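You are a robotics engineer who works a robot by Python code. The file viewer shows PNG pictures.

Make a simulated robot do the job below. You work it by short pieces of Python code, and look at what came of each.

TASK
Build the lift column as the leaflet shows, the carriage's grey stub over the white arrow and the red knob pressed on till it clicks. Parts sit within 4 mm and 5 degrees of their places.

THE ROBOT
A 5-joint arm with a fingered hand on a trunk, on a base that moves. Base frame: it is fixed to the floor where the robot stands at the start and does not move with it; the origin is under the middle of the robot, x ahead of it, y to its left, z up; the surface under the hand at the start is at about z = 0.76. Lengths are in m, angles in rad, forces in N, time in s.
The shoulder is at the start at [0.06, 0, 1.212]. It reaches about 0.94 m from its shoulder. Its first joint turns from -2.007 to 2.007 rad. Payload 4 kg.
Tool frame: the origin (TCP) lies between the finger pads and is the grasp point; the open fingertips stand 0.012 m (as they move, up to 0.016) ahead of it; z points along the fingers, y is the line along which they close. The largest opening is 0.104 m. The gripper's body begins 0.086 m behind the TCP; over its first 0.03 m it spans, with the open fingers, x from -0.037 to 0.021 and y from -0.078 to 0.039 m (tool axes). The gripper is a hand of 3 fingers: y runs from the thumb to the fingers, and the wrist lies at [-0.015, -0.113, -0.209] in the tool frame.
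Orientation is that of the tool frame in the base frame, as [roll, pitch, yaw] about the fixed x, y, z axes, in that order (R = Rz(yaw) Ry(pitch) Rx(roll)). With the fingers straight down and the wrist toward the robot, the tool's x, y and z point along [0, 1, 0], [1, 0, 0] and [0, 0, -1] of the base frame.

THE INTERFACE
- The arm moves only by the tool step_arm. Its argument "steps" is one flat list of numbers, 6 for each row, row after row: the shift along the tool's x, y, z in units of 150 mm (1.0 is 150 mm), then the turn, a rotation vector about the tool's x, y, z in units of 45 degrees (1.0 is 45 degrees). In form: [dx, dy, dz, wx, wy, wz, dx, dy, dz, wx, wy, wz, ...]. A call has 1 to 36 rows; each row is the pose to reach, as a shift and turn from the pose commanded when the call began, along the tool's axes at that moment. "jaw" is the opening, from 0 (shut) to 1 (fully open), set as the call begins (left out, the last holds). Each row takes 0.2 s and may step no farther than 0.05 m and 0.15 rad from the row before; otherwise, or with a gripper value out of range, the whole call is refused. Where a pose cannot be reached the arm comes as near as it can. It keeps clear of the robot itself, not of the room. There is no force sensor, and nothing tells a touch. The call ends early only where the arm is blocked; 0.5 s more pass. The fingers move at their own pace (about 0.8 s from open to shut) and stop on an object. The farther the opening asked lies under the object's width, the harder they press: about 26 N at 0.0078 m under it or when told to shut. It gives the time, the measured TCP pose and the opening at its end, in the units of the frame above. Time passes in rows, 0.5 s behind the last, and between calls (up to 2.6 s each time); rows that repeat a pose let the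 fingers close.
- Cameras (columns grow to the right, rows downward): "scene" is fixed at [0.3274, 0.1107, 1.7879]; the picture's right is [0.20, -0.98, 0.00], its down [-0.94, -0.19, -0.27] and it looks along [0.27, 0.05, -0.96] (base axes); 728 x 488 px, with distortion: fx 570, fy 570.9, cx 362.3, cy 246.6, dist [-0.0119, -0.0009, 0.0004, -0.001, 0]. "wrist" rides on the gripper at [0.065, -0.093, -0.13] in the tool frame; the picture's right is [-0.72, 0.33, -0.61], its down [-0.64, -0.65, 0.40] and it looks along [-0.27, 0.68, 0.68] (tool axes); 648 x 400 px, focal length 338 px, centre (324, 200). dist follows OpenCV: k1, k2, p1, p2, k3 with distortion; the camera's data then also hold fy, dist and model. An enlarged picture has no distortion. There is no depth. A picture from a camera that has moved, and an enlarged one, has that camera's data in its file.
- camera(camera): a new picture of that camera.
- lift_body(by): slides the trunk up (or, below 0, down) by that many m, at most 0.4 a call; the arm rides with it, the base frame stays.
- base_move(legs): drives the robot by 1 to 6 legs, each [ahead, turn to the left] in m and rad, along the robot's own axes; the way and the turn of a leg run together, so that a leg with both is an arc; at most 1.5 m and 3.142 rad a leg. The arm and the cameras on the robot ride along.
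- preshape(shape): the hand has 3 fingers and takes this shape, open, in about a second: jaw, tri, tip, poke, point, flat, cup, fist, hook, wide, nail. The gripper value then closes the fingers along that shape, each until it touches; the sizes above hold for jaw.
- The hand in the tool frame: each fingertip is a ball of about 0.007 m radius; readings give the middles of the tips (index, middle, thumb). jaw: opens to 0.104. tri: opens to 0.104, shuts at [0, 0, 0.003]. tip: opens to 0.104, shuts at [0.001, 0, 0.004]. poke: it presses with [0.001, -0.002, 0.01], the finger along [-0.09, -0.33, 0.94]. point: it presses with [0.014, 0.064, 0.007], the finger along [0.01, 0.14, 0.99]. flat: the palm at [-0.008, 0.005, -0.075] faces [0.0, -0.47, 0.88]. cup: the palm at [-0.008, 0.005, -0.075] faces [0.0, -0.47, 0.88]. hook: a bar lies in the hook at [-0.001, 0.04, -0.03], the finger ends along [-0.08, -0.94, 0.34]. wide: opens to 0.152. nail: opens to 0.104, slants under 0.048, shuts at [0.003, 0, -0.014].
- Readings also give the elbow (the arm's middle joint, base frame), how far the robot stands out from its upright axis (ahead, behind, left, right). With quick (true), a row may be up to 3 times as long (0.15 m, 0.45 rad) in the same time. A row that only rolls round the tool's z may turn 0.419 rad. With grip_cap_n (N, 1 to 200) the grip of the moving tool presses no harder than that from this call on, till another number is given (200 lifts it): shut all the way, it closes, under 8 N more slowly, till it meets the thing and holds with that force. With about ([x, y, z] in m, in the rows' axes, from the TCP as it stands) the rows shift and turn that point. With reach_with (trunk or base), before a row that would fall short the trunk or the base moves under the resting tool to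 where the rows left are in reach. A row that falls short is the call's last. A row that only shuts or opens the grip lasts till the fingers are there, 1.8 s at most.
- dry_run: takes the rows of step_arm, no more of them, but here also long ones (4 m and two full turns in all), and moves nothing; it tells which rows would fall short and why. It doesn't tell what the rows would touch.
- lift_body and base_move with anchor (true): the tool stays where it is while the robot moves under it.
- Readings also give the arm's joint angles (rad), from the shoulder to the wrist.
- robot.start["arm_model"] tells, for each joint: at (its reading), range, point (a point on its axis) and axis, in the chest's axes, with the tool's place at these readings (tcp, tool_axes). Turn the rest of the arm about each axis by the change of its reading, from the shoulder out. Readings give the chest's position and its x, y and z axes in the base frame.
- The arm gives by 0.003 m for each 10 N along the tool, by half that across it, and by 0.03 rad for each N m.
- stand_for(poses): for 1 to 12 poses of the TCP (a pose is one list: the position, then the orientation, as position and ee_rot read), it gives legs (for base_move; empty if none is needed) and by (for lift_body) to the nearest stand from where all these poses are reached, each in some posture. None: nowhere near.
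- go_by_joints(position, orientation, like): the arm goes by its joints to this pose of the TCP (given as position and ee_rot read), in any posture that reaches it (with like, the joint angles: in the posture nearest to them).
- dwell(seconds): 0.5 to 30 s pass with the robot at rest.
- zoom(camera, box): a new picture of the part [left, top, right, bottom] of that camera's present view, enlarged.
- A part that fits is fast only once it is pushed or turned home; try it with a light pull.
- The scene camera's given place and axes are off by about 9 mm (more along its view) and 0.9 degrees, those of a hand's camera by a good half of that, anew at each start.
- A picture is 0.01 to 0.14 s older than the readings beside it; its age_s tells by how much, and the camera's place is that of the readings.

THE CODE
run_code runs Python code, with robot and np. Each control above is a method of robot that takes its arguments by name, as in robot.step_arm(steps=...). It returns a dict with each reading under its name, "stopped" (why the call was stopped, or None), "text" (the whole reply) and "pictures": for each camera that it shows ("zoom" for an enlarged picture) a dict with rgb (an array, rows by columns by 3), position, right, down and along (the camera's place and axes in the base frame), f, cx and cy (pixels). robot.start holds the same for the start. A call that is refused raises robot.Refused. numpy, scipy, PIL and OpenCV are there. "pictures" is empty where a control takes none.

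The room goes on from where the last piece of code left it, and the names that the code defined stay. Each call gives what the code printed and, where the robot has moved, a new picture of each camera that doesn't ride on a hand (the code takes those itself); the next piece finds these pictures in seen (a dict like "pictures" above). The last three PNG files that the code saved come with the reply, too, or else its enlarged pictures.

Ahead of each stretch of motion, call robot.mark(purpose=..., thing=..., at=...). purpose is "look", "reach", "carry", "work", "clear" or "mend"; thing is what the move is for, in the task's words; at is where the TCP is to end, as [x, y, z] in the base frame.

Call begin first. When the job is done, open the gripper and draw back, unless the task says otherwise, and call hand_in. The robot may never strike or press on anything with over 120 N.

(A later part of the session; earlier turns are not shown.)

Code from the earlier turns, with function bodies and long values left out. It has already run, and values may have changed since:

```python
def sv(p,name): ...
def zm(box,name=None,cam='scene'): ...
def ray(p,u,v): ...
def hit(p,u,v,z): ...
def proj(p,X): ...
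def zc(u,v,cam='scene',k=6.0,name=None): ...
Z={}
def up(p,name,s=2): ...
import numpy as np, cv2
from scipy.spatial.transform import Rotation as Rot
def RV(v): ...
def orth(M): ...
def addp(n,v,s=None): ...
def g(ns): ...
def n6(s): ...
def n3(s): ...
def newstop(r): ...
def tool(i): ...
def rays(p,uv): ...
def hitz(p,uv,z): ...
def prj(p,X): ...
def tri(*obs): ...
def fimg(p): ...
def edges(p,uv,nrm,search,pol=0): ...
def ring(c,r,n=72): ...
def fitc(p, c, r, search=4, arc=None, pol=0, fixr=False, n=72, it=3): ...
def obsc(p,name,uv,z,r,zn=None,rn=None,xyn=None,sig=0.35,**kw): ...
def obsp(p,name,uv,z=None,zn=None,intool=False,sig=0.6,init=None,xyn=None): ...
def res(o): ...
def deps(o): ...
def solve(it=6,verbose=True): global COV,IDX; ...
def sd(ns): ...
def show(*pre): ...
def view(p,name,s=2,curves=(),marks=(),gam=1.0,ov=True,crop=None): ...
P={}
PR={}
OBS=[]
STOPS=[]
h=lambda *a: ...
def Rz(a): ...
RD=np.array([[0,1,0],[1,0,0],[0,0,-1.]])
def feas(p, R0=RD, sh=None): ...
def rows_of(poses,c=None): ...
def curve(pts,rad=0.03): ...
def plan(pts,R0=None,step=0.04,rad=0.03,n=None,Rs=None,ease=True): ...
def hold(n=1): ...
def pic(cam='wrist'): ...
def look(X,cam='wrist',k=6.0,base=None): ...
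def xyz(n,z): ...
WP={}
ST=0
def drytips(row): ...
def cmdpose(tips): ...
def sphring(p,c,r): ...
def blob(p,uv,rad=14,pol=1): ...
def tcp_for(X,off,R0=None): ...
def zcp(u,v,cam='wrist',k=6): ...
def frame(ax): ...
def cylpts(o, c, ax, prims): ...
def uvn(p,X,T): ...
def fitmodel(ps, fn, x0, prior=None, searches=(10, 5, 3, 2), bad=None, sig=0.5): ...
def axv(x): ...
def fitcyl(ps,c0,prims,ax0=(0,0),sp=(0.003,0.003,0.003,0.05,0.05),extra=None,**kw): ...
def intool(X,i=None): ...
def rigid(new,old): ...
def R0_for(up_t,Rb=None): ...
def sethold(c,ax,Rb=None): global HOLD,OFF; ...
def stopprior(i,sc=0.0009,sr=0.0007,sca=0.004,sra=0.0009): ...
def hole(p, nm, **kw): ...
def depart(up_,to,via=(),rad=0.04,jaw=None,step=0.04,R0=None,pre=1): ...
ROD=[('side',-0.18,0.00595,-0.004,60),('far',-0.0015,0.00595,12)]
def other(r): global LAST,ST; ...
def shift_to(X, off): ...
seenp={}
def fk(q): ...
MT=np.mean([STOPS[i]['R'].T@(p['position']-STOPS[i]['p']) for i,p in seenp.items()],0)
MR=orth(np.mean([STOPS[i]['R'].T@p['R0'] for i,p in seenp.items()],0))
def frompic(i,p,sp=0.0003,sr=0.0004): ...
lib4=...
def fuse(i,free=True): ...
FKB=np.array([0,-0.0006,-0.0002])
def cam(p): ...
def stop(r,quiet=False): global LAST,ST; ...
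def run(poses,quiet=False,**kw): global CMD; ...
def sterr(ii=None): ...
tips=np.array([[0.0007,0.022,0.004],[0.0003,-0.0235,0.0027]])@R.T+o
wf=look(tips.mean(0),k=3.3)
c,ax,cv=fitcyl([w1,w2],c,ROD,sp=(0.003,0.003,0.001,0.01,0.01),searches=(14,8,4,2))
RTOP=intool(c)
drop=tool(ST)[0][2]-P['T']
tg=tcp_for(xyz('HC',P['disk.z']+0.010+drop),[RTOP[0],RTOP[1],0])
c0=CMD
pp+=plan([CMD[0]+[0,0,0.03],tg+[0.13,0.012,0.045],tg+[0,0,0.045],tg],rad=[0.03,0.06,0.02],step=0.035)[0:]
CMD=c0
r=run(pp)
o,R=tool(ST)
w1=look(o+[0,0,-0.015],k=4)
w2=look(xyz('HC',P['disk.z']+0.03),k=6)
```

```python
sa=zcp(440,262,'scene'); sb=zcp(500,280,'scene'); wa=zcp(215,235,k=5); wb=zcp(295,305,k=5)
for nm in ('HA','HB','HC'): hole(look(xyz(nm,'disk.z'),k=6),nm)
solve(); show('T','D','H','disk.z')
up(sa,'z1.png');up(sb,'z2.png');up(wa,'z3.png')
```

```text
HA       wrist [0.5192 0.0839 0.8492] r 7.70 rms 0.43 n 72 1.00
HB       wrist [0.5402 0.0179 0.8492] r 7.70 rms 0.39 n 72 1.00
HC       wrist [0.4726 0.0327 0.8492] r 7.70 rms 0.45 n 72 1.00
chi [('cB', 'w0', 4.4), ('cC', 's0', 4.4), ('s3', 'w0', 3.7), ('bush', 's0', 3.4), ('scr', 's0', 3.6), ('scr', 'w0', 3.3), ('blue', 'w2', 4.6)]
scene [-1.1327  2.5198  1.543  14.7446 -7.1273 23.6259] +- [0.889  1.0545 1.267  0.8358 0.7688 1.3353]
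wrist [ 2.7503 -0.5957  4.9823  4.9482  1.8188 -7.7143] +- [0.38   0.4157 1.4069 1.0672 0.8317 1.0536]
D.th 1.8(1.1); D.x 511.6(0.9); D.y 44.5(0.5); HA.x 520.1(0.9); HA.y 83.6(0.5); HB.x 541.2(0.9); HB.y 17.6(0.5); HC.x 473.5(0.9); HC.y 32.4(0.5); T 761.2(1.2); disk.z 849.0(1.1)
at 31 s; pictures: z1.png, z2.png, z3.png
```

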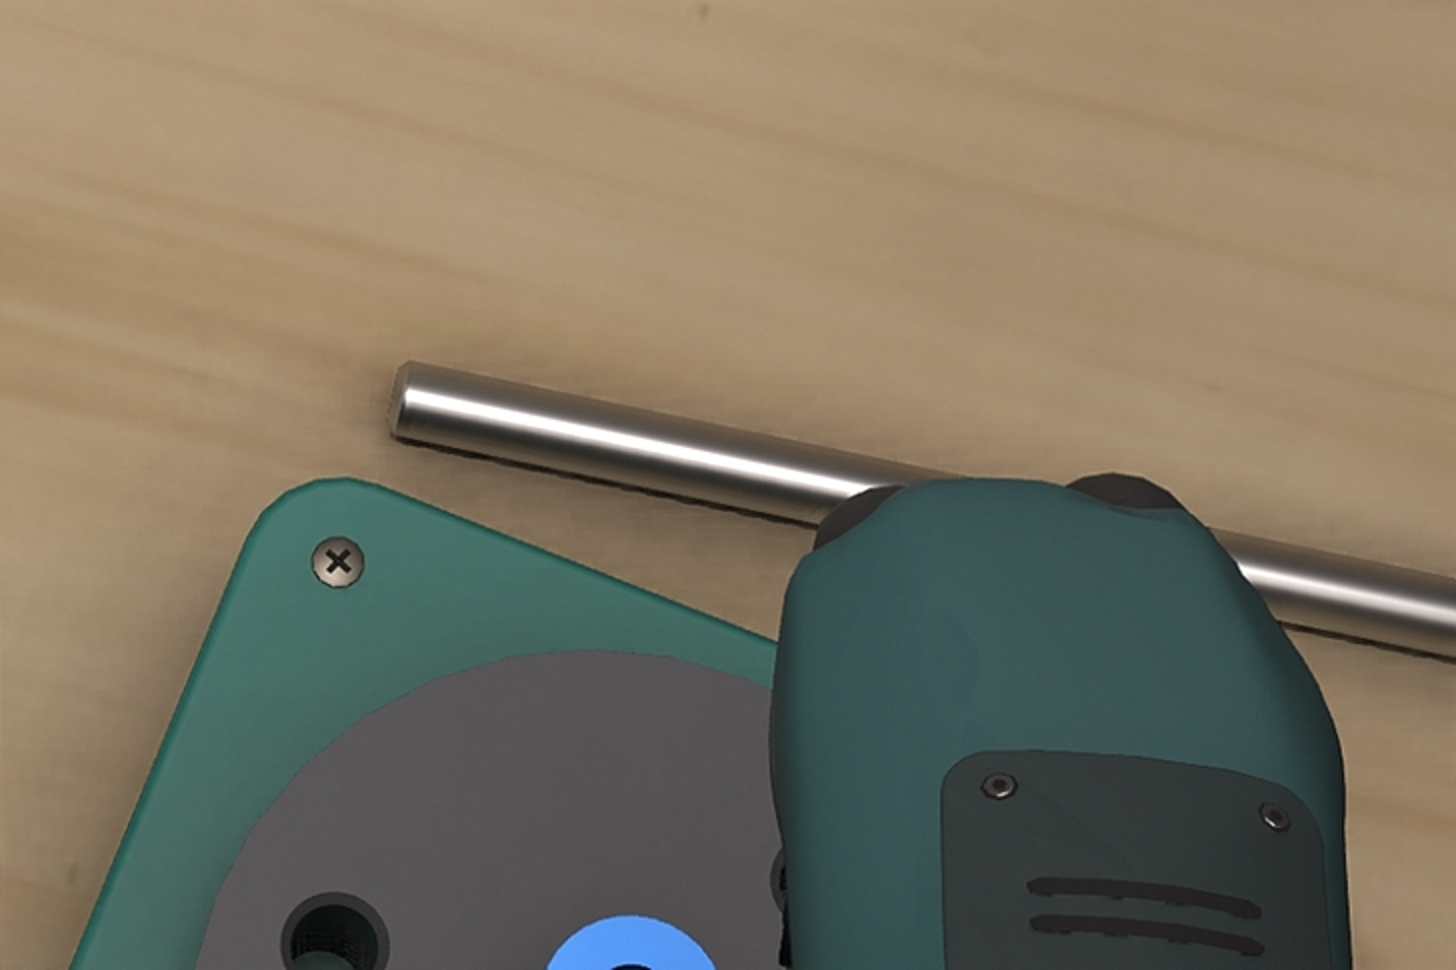

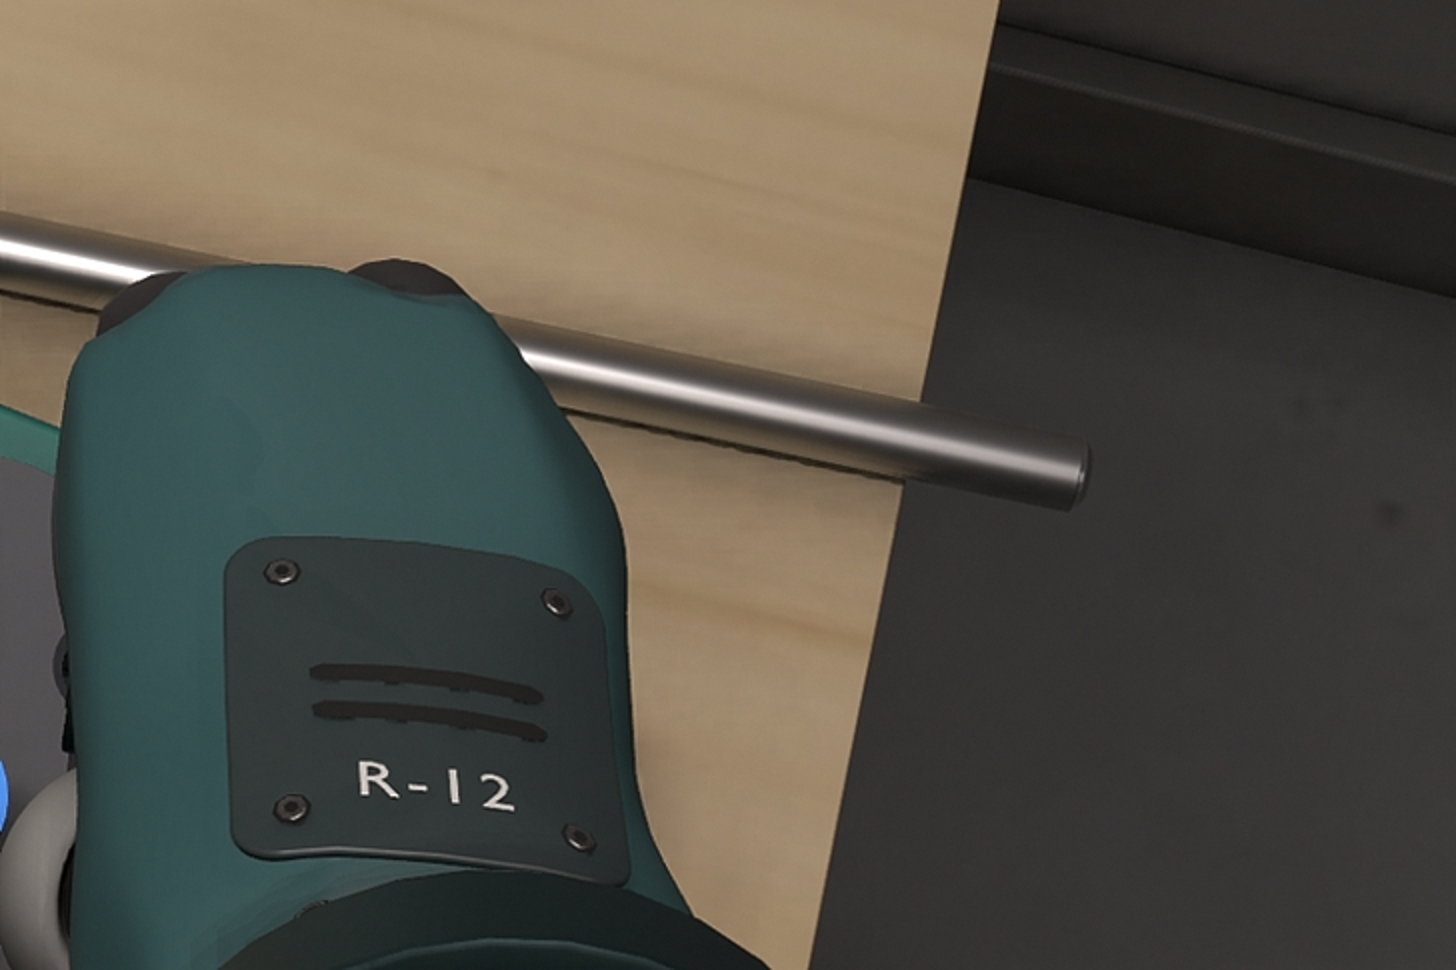

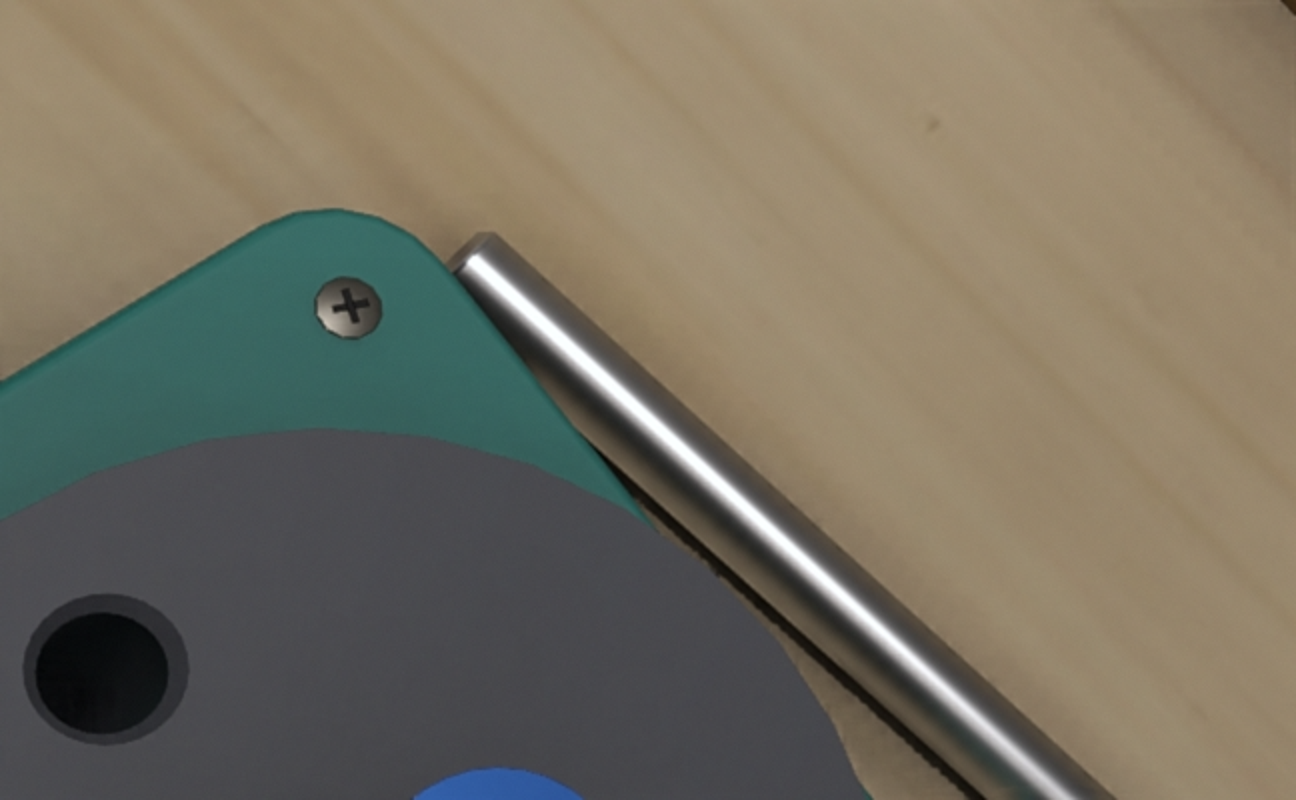

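```python
zr=P['T']+0.006
E1=hitz(sa,h(393,397),zr); E2=hitz(sb,h(1087,478),zr); print(E1,E2,np.linalg.norm(E1-E2),np.degrees(np.arctan2(*(E1-E2)[1::-1])))
print('edge',hitz(sb,h(903,482),P['T']),hitz(sb,h(808,968),P['T']))
print('green far edge',hitz(sa,h(375,487),P['green.z']),hitz(sa,h(775,645),P['green.z']))
# block outline from the first picture, shifted
for q in [(1355,283),(1400,312),(1416,360),(1410,410)]: X=hitz(Z['base'],h(*q),P['green.z']); print(X+[P['D.x']-P['disk.x'],P['D.y']-P['disk.y'],0])
print('green z',P['green.z'],'robot',LAST['joint angles'])
# hand joints seen from the wrist camera, put on planes x=const in the tool frame
def onx(p,uv,x):
    o,R=tool(p['stop']); oo,d=rays(p,np.array(uv,float)); oo=R.T@(oo-o); d=R.T@d[0]; return (oo+d*(x-oo[0])/d[0])*1e3
print('thumb IP cap',[onx(WP,h(627,548),x) for x in (0.008,0.011,0.014)])
print('index DIP',[onx(WP,h(636,476),x) for x in (0.008,0.011,0.014)])
print('index PIP',[onx(WP,h(703,402),x) for x in (0.010,0.014,0.018)])
hw=zcp(370,250,k=2.2); view(hw,'z1.png',gam=0.6)
```

```text
[0.6245 0.0859 0.7672] [ 0.6157 -0.1341  0.7672] 0.22014318388751705 87.70927835331156
edge [ 0.6118 -0.1078  0.7612] [ 0.5341 -0.1015  0.7612]
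green far edge [0.5967 0.0875 0.8138] [0.5832 0.0261 0.8138]
[ 0.5673 -0.0456  0.8138]
[ 0.5641 -0.0527  0.8138]
[ 0.5572 -0.0559  0.8138]
[ 0.5495 -0.0559  0.8138]
green z 0.8137756820180971 robot [-0.045, 0.086, 0.0, 2.44, 0.0, -0.031, -0.002]
thumb IP cap [array([  8.    , -14.1117, -18.7061]), array([ 11.    , -18.2653, -24.7698]), array([ 14.    , -22.419 , -30.8335])]
index DIP [array([ 8.    , 11.5717, -7.2972]), array([ 11.    ,   5.9919, -13.9944]), array([ 14.    ,   0.4121, -20.6916])]
index PIP [array([ 10.    ,  24.3623, -28.4424]), array([ 14.    ,  15.6532, -36.0896]), array([ 18.    ,   6.9441, -43.7368])]
at 31 s; pictures: z1.png
```

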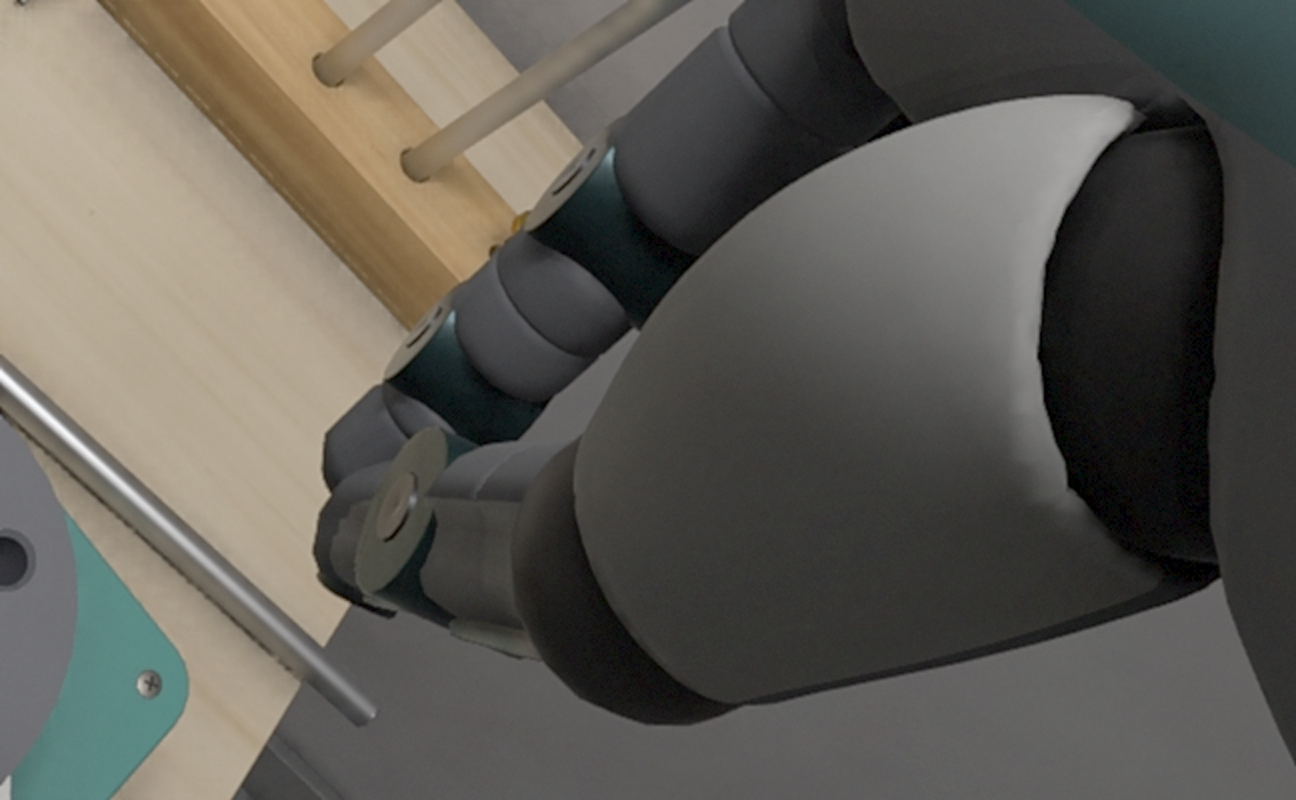

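```python
rd=(E1-E2)/np.linalg.norm(E1-E2)
gp=E2+rd*0.062; print(gp)
robot.mark(purpose='mend',thing='fallen rod',at=[float(x) for x in gp+[0,0,0.005]])
stop(robot.preshape(shape='jaw'))
HOLD=RD.copy()
tg=tcp_for(gp+[0,0,0.035],[-0.0025,0,0])
pp=plan([tg+[0,0,0.14],tg],rad=0.09); print(len(pp),robot.dry_run(steps=rows_of(pp))['text'])
r=run(pp,jaw=0.24,grip_cap_n=200); print(r['fingertips'])
up(WP,'w.png'); 
w1=look(gp,k=3); view(w1,'z1.png',gam=0.7,curves=[np.linspace(E1,E2,200)])
```

```text
[ 0.6182 -0.0722  0.7672]
st 17 t 31.4 pos [0.4744 0.0337 1.0699] err mm [ 0.8  0.2 -0.1] rot mrad [-1.2 -0.7  2.1] w 0.0945 stopped None
11 every row is in reach
fingertips at the last pose, as now bent (base frame): [[0.676, -0.072, 0.799], [0.673, -0.089, 0.798], [0.561, -0.061, 0.8]]
st 18 t 34.2 pos [ 0.618  -0.0692  0.8018] err mm [-0.5  0.5 -0.4] rot mrad [-0.7  0.2  1.6] w 0.0234 stopped None
[[0.0066, 0.0187, 0.0038], [-0.011, 0.0205, 0.0044], [0.0001, -0.0198, 0.0036]]
at 34 s; pictures: scene, w.png, z1.png
```

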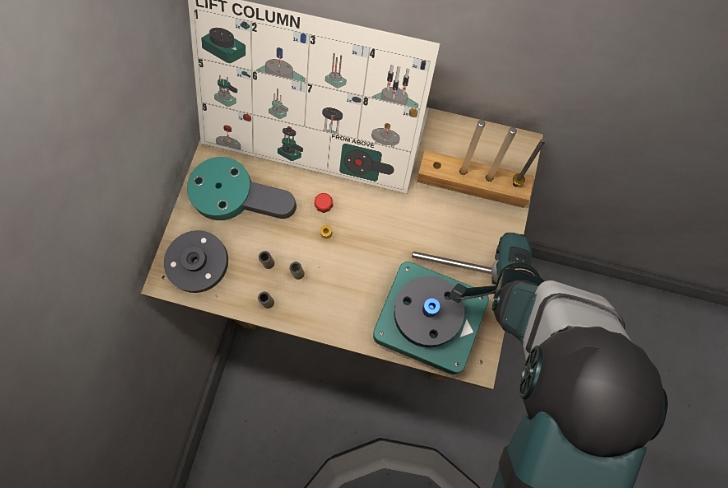

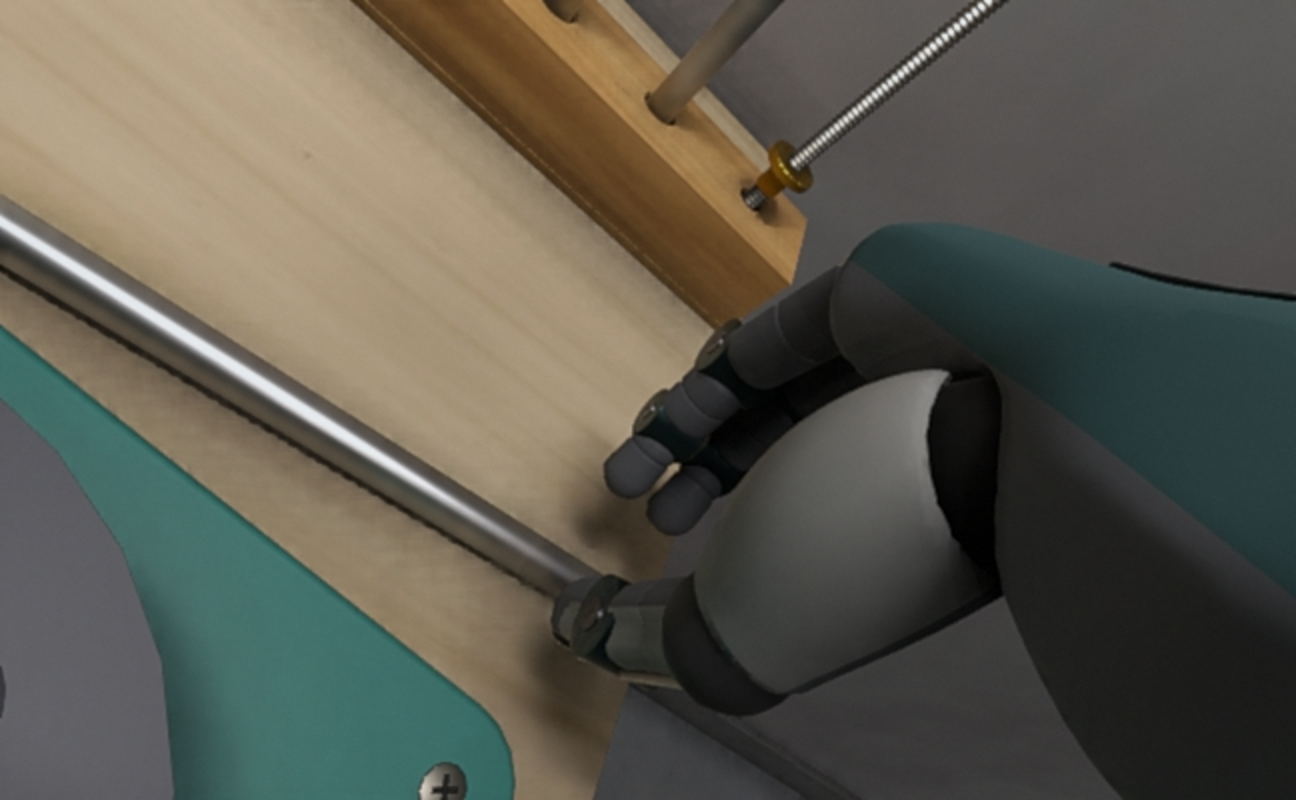

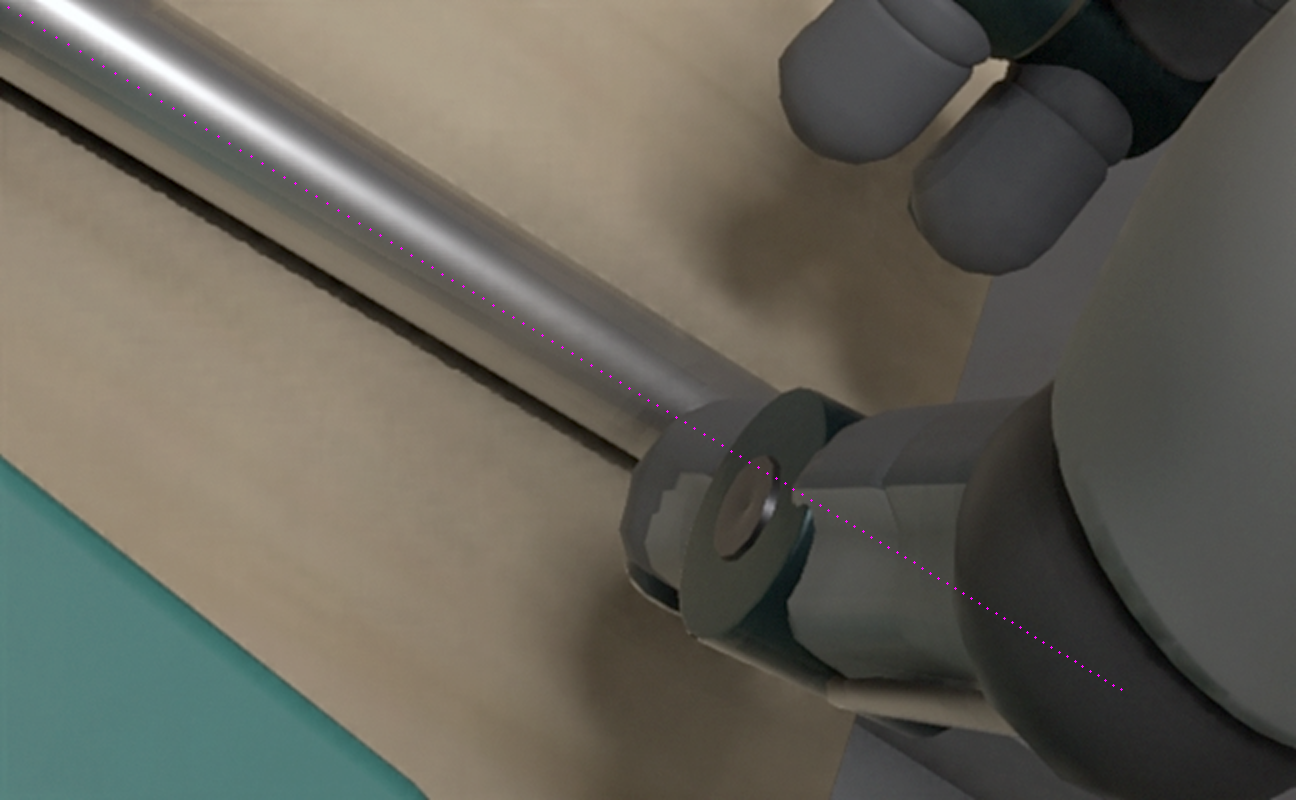

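```python
ws=look(xyz('r4',0.815),k=6); ws2=look(xyz('r4',0.88),k=4); wr3=look(xyz('r3','rack.z'),k=6)
view(ws,'z1.png',gam=0.8,curves=[ring(xyz('r4','rack.z'),0.006),ring(xyz('r4','nut.z'),0.011)])
tg=tcp_for([gp[0],gp[1],P['T']+0.010],[-0.0025,0,0])
run(plan([tg],n=4))
r=run(hold(1),jaw=0.0); print(r['fingertips'])
w1=look(gp+[0,0.02,0],k=3); view(w1,'z2.png',gam=0.7,curves=[np.linspace(E1,E2,200)])
```

```text
st 19 t 35.4 pos [ 0.6188 -0.0697  0.7718] err mm [0.3 0.  0.6] rot mrad [-1.1 -0.4  1.3] w 0.0234 stopped None
st 20 t 36.7 pos [ 0.618  -0.0702  0.772 ] err mm [-0.6 -0.6  0.8] rot mrad [-1.6 -1.8  0.8] w 0.0087 stopped None
[[0.0063, 0.0096, 0.0039], [-0.011, 0.0122, 0.0047], [-0.0006, -0.0107, 0.0034]]
at 37 s; pictures: scene, z1.png, z2.png
```

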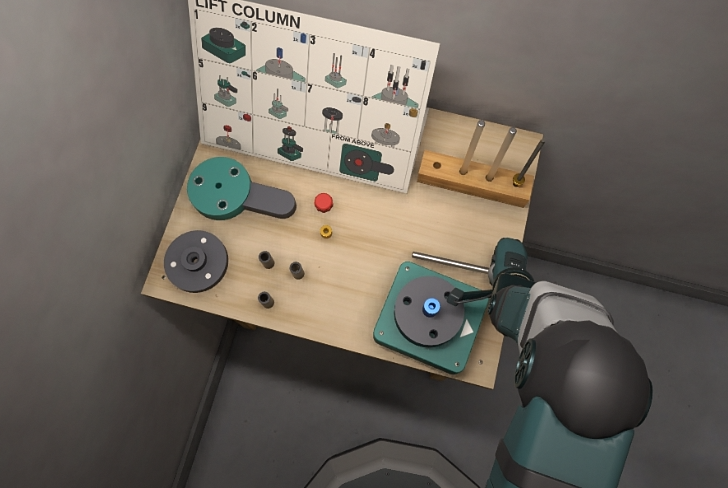

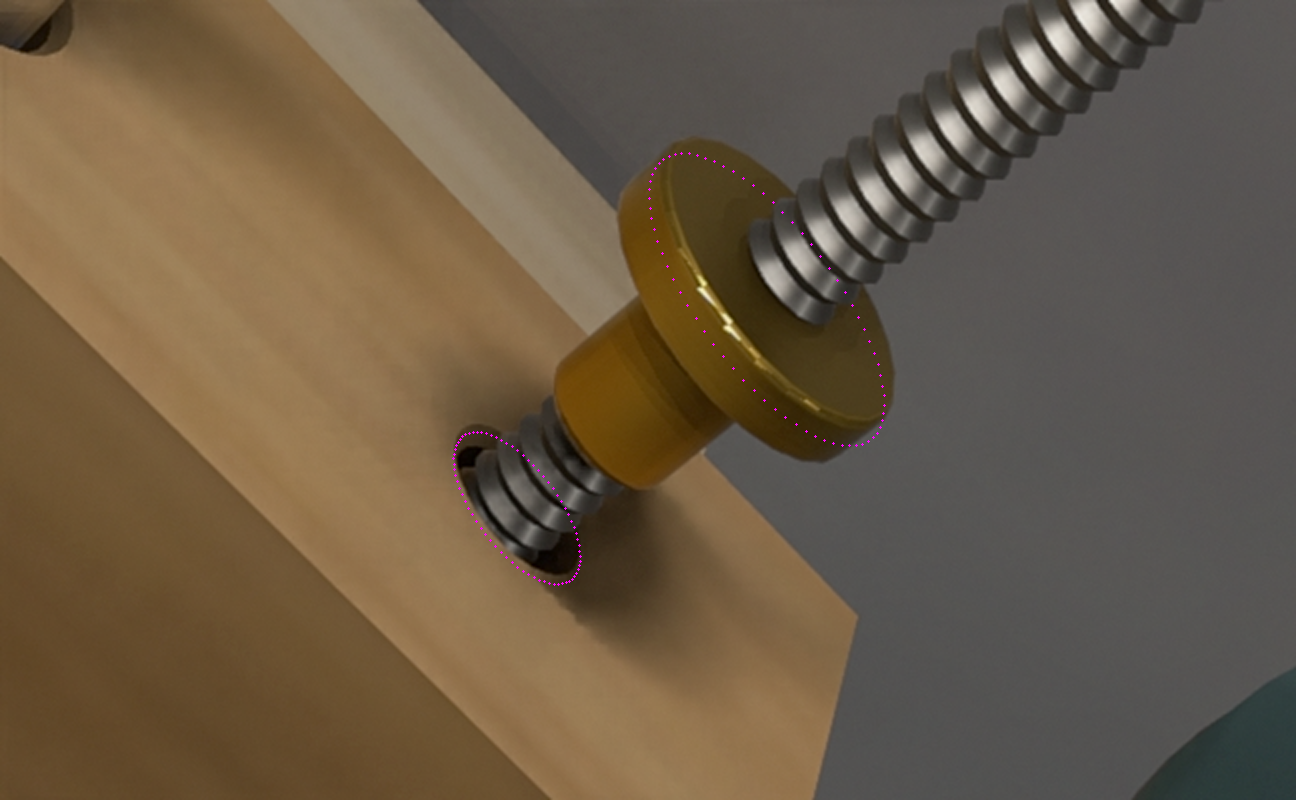

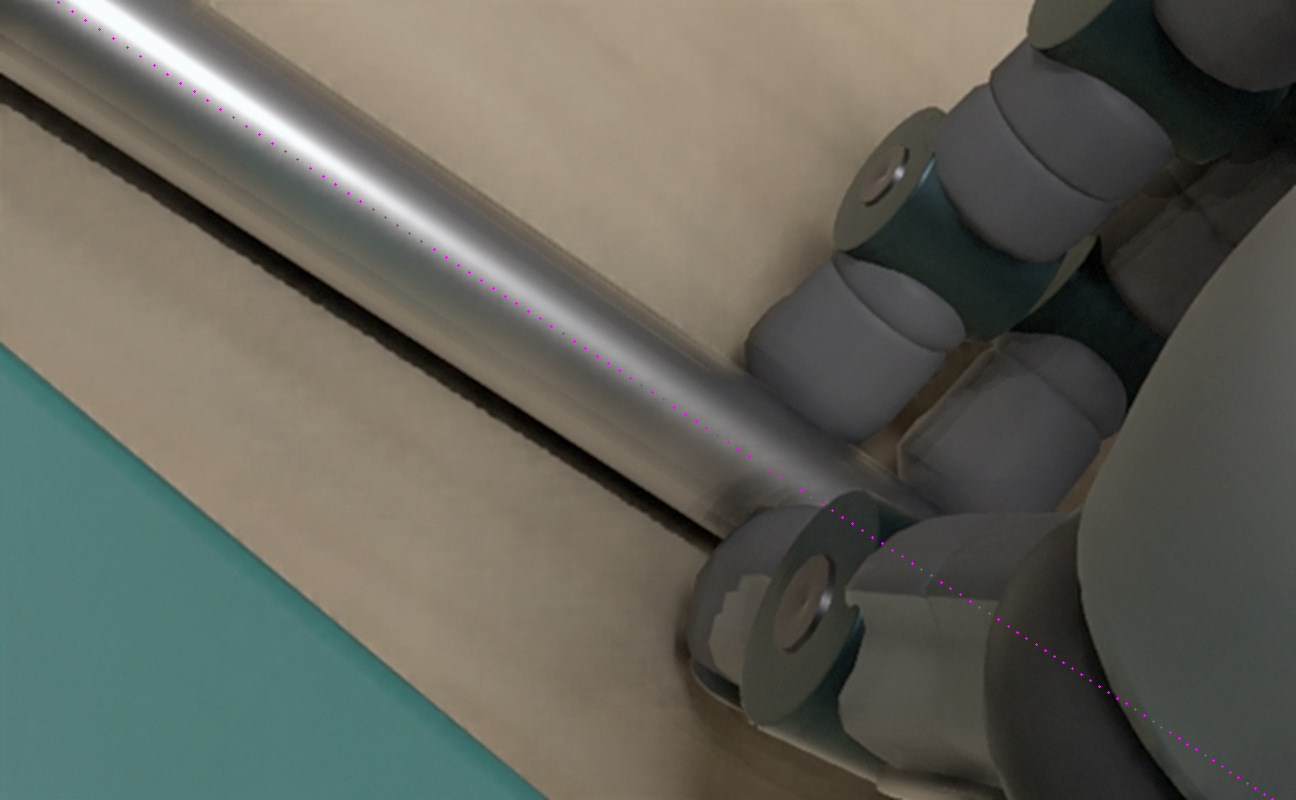

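```python
lib5=r'''
def frame(ax):
    ax=ax/np.linalg.norm(ax); e=np.array([0,1.,0]) if abs(ax[1])<0.7 else np.array([0,0,1.]); a=np.cross(e,ax); a/=np.linalg.norm(a); return a,np.cross(ax,a),ax
def fitrod(ps,c0,ax0,prims,sp=(0.003,0.003,0.003,0.03,0.03),extra=None,**kw):
    a,b,ax0=frame(np.array(ax0,float)); c0=np.array(c0,float)
    def un(x):
        v=ax0+x[3]*a+x[4]*b; return c0+x[0]*a+x[1]*b+x[2]*ax0,v/np.linalg.norm(v)
    fn=lambda x,p:cylpts(cam(p)[0],*un(x),prims)
    pr=lambda x:np.r_[x/np.array(sp),extra(*un(x)) if extra else []]
    x=fitmodel(ps,fn,np.zeros(5),pr,**kw); return (*un(x),[fn(x,p)[0] for p in ps])
'''
open('lib5.py','w').write(lib5); exec(lib5)
def lying(c,ax,se=(10,5,3,2)):
    pa=look(c+ax*0.03,k=3); pb=look(c+ax*0.1,k=3); sa=look(c+ax*0.11,'scene')
    c,ax,cv=fitrod([pa,pb,sa],c,ax,[('side',0.012,0.00595,0.15,50)],sp=(0.002,0.002,0.0001,0.05,0.05),searches=se)
    o,R=tool(ST); print('c tool',intool(c)*1e3,'ax tool',R.T@ax,'c',c,'ax',ax); return c,ax,(pa,pb,sa),cv
c,ax,ps,cv=lying(gp,rd)
run(plan([CMD[0]+[0,0,0.008]],n=2))
c,ax,ps,cv=lying(c+[0,0,0.007],ax,(16,8,4,2)); print(LAST['fingertips'])
view(ps[0],'z1.png',gam=0.7,curves=[cv[0]])
stop(robot.dwell(seconds=2))
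c,ax,ps,cv=lying(c,ax,(16,8,4,2)); print(LAST['fingertips'])
view(ps[0],'z2.png',gam=0.7,curves=[cv[0]]); view(ps[2],'z3.png',gam=0.7,curves=[cv[2]])
```

```text
fit: n 201 inl 198 rms px 0.29 sd [0.0783 0.145  0.1    0.8516 1.6077]
c tool [-1.897   0.158   5.6566] ax tool [ 0.9949 -0.1011 -0.0004] c [ 0.6178 -0.0721  0.7664] ax [ 0.0488  0.9988 -0.0011]
st 21 t 37.7 pos [ 0.6184 -0.0694  0.7803] err mm [-0.1  0.3  1.1] rot mrad [-1.5 -1.3  2.6] w 0.006 stopped None
fit: n 204 inl 203 rms px 0.23 sd [0.0793 0.1489 0.1    0.8737 1.666 ]
c tool [-2.8508 -0.3491 13.3907] ax tool [ 0.9975 -0.0709  0.0002] c [ 0.6177 -0.0721  0.7669] ax [ 0.0773  0.997  -0.0016]
[[0.0064, 0.0071, 0.0033], [-0.0113, 0.0082, 0.0035], [0.0, -0.0031, 0.0016]]
st 22 t 39.7 pos [ 0.6188 -0.0695  0.781 ] err mm [0.3 0.2 1.8] rot mrad [-1.7 -1.   2.3] w 0.0 stopped None
fit: n 205 inl 203 rms px 0.44 sd [0.0814 0.1585 0.1    0.9017 1.8102]
c tool [-2.8529 -1.9079 15.8247] ax tool [ 0.9977 -0.0684  0.0006] c [ 0.6165 -0.0721  0.7652] ax [ 0.0801  0.9968 -0.0022]
[[0.0059, 0.0048, 0.0038], [-0.0112, 0.0049, 0.0032], [0.0001, -0.0042, 0.0033]]
at 40 s; pictures: scene, z1.png, z2.png, z3.png
```

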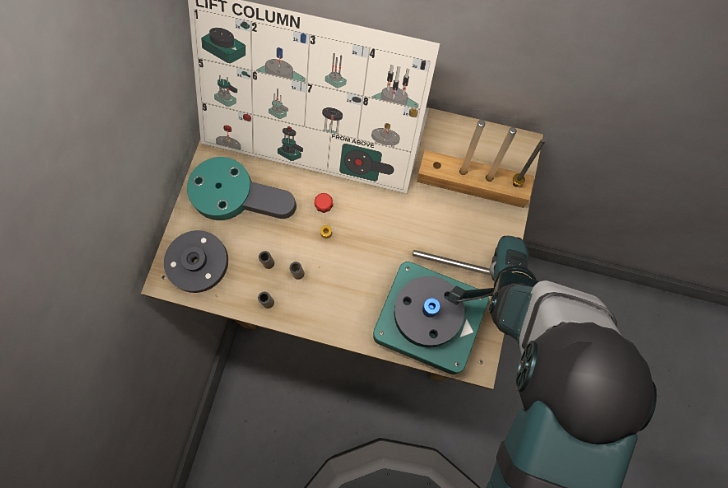

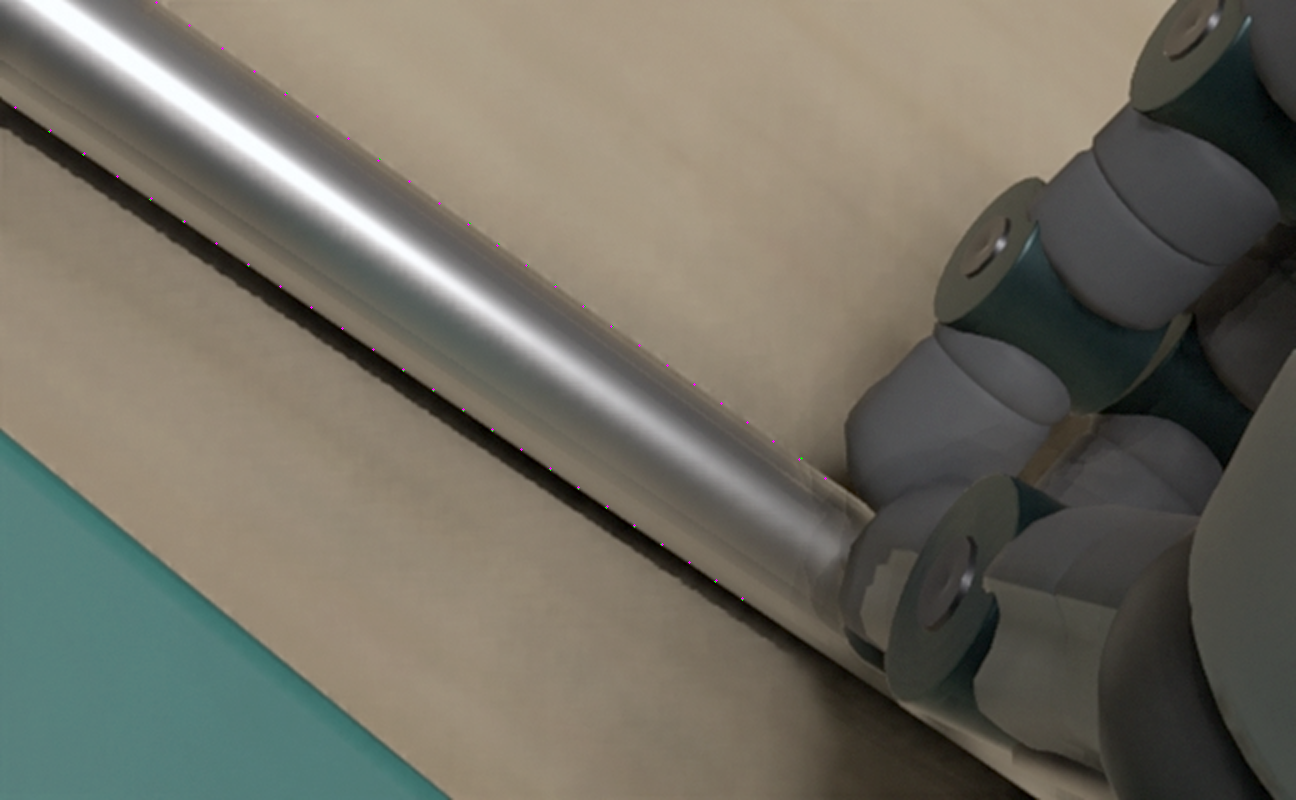

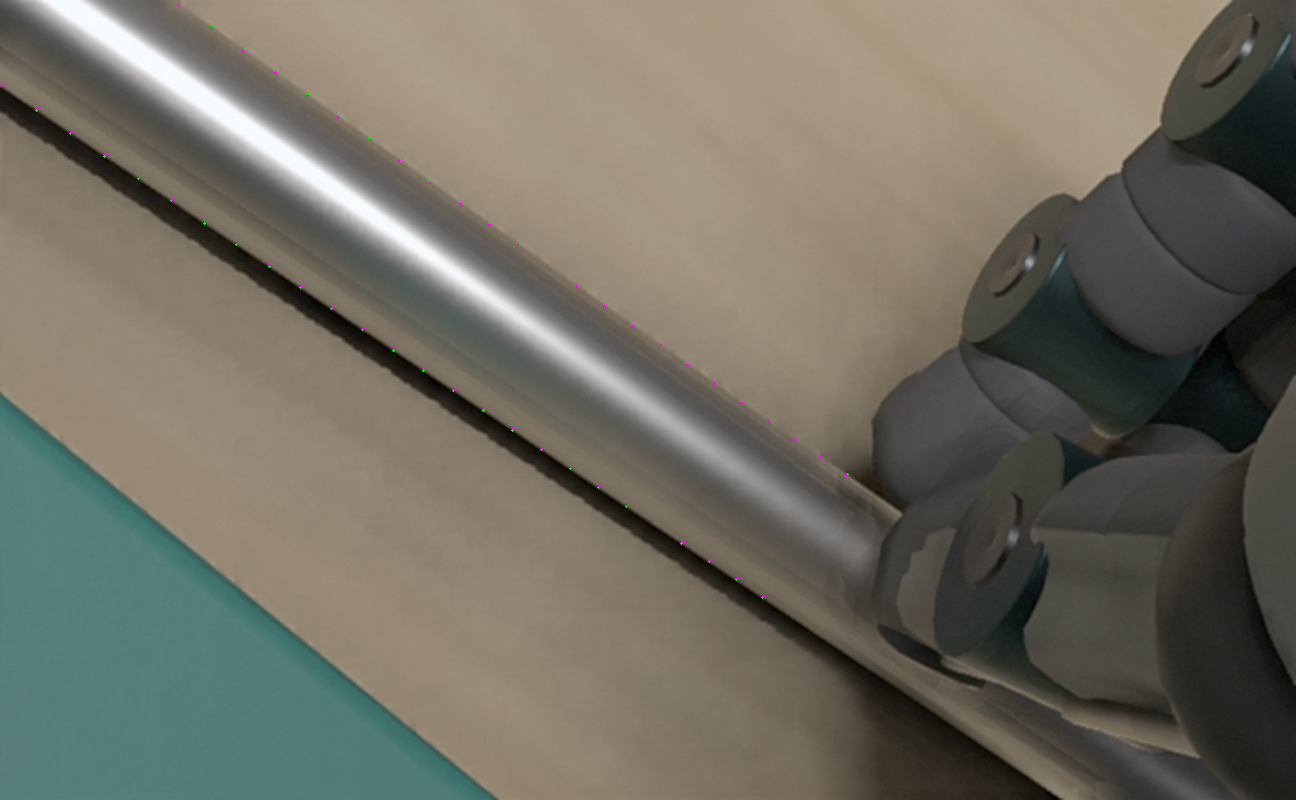

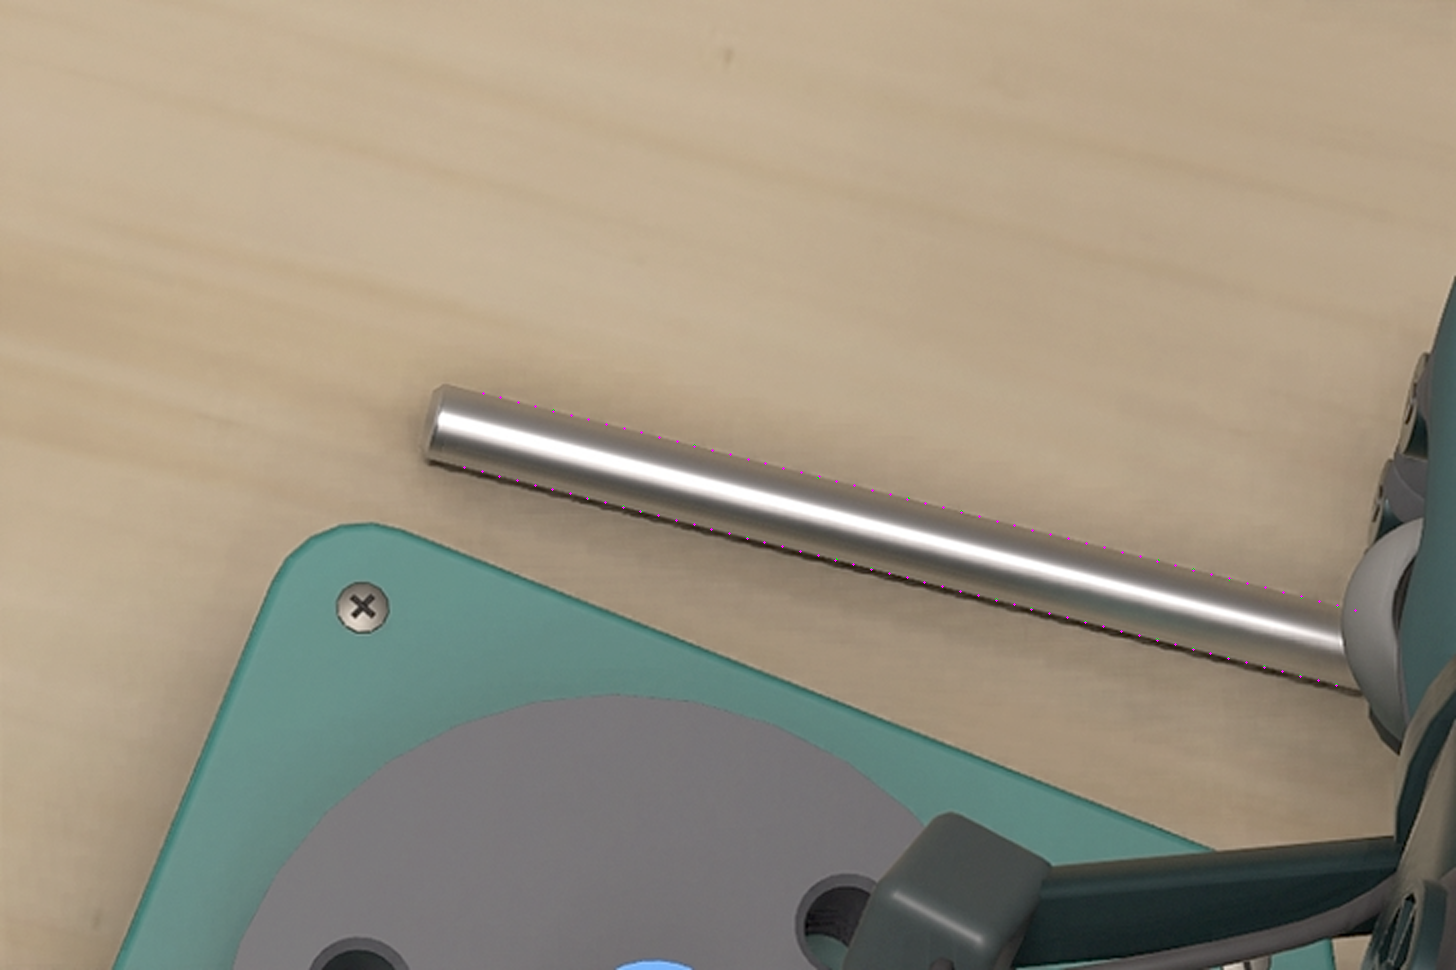

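```python
rd=np.array([ax[0],ax[1],0]); rd/=np.linalg.norm(rd); gp=np.array([0.6175,-0.0721,P['T']+0.006])
run(hold(1),jaw=0.22,quiet=True)
tg=tcp_for([gp[0],gp[1],P['T']+0.0085],[-0.0025,0,0])
run(plan([tg],n=2))
r=run(hold(1),jaw=0.0,grip_cap_n=8); print(r['fingertips'])
c,ax,ps,cv=lying(gp,rd,(16,8,4,2))
view(ps[0],'z1.png',gam=0.7,curves=[cv[0]])
```

```text
st 24 t 41.6 pos [ 0.6179 -0.0692  0.7718] err mm [-0.   0.4  2.1] rot mrad [-0.7 -1.5  1.2] w 0.0227 stopped None
st 25 t 42.3 pos [ 0.6187 -0.0693  0.7725] err mm [0.8 0.3 2.8] rot mrad [-0.4 -4.5  0.7] w 0.0134 stopped None
[[0.0064, 0.0109, 0.0052], [-0.0105, 0.0109, 0.0037], [0.0, -0.0205, 0.0029]]
fit: n 105 inl 103 rms px 0.27 sd [0.1132 0.2131 0.1    1.2439 2.4015]
c tool [-2.8658  0.5671  3.2462] ax tool [ 0.9966 -0.0828  0.0059] c [ 0.6188 -0.0722  0.7692] ax [ 0.0675  0.9977 -0.006 ]
at 43 s; pictures: scene, z1.png
```

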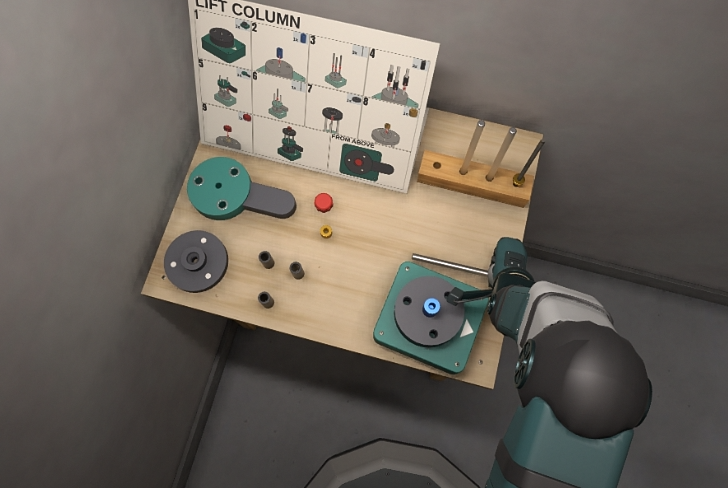

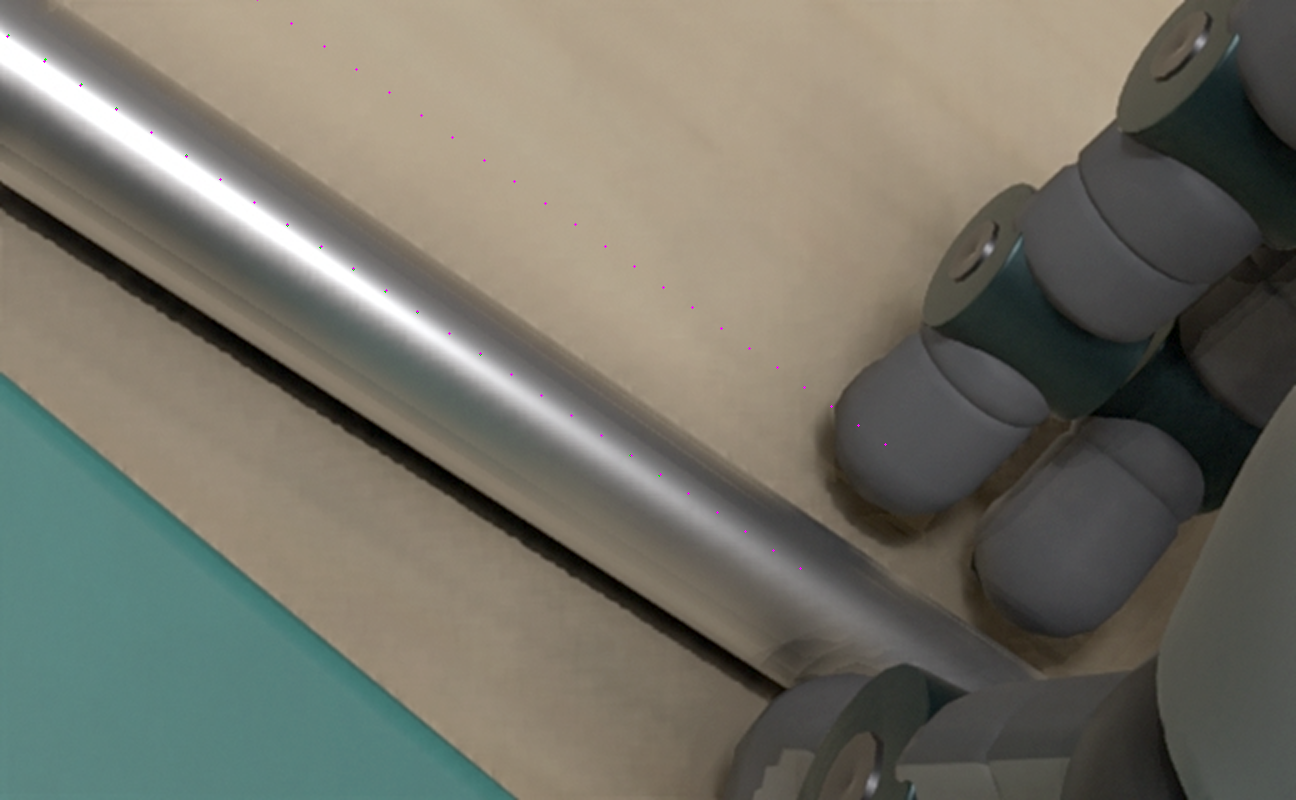

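```python
c,ax,ps,cv=lying(gp+CMD[1]@[0,-0.007,0],rd,(20,10,4,2))
tg=tcp_for([c[0],c[1],0.7728],[-0.0025,0,0])
run(plan([tg],n=2),jaw=0.22)
r=run(hold(1),jaw=0.0); print(r['fingertips'])
c,ax,ps,cv=lying(c,ax,(16,8,4,2))
view(ps[0],'z1.png',gam=0.7,curves=[cv[0]])
```

```text
fit: n 197 inl 166 rms px 0.22 sd [0.0882 0.1658 0.1    1.028  1.9471]
c tool [-2.9596 -7.8345  4.5123] ax tool [ 0.9963 -0.0857  0.0023] c [ 0.6105 -0.071   0.7679] ax [ 0.0645  0.9979 -0.0024]
st 26 t 43.5 pos [ 0.6119 -0.0685  0.7734] err mm [1.  0.1 0.6] rot mrad [-0.8 -0.9  1.7] w 0.0231 stopped None
st 27 t 45.2 pos [ 0.6106 -0.0685  0.7743] err mm [-0.3  0.1  1.5] rot mrad [-0.8 -0.5  1.7] w 0.0045 stopped None
[[0.0062, 0.0038, 0.0043], [-0.0103, 0.006, 0.003], [-0.0002, -0.0147, 0.0027]]
fit: n 125 inl 111 rms px 0.30 sd [0.1087 0.217  0.1    1.2355 2.5759]
c tool [-2.5382 -0.1128  3.8175] ax tool [ 0.9964 -0.0834 -0.0157] c [ 0.6101 -0.071   0.7705] ax [0.0658 0.9977 0.0149]
at 45 s; pictures: scene, z1.png
```

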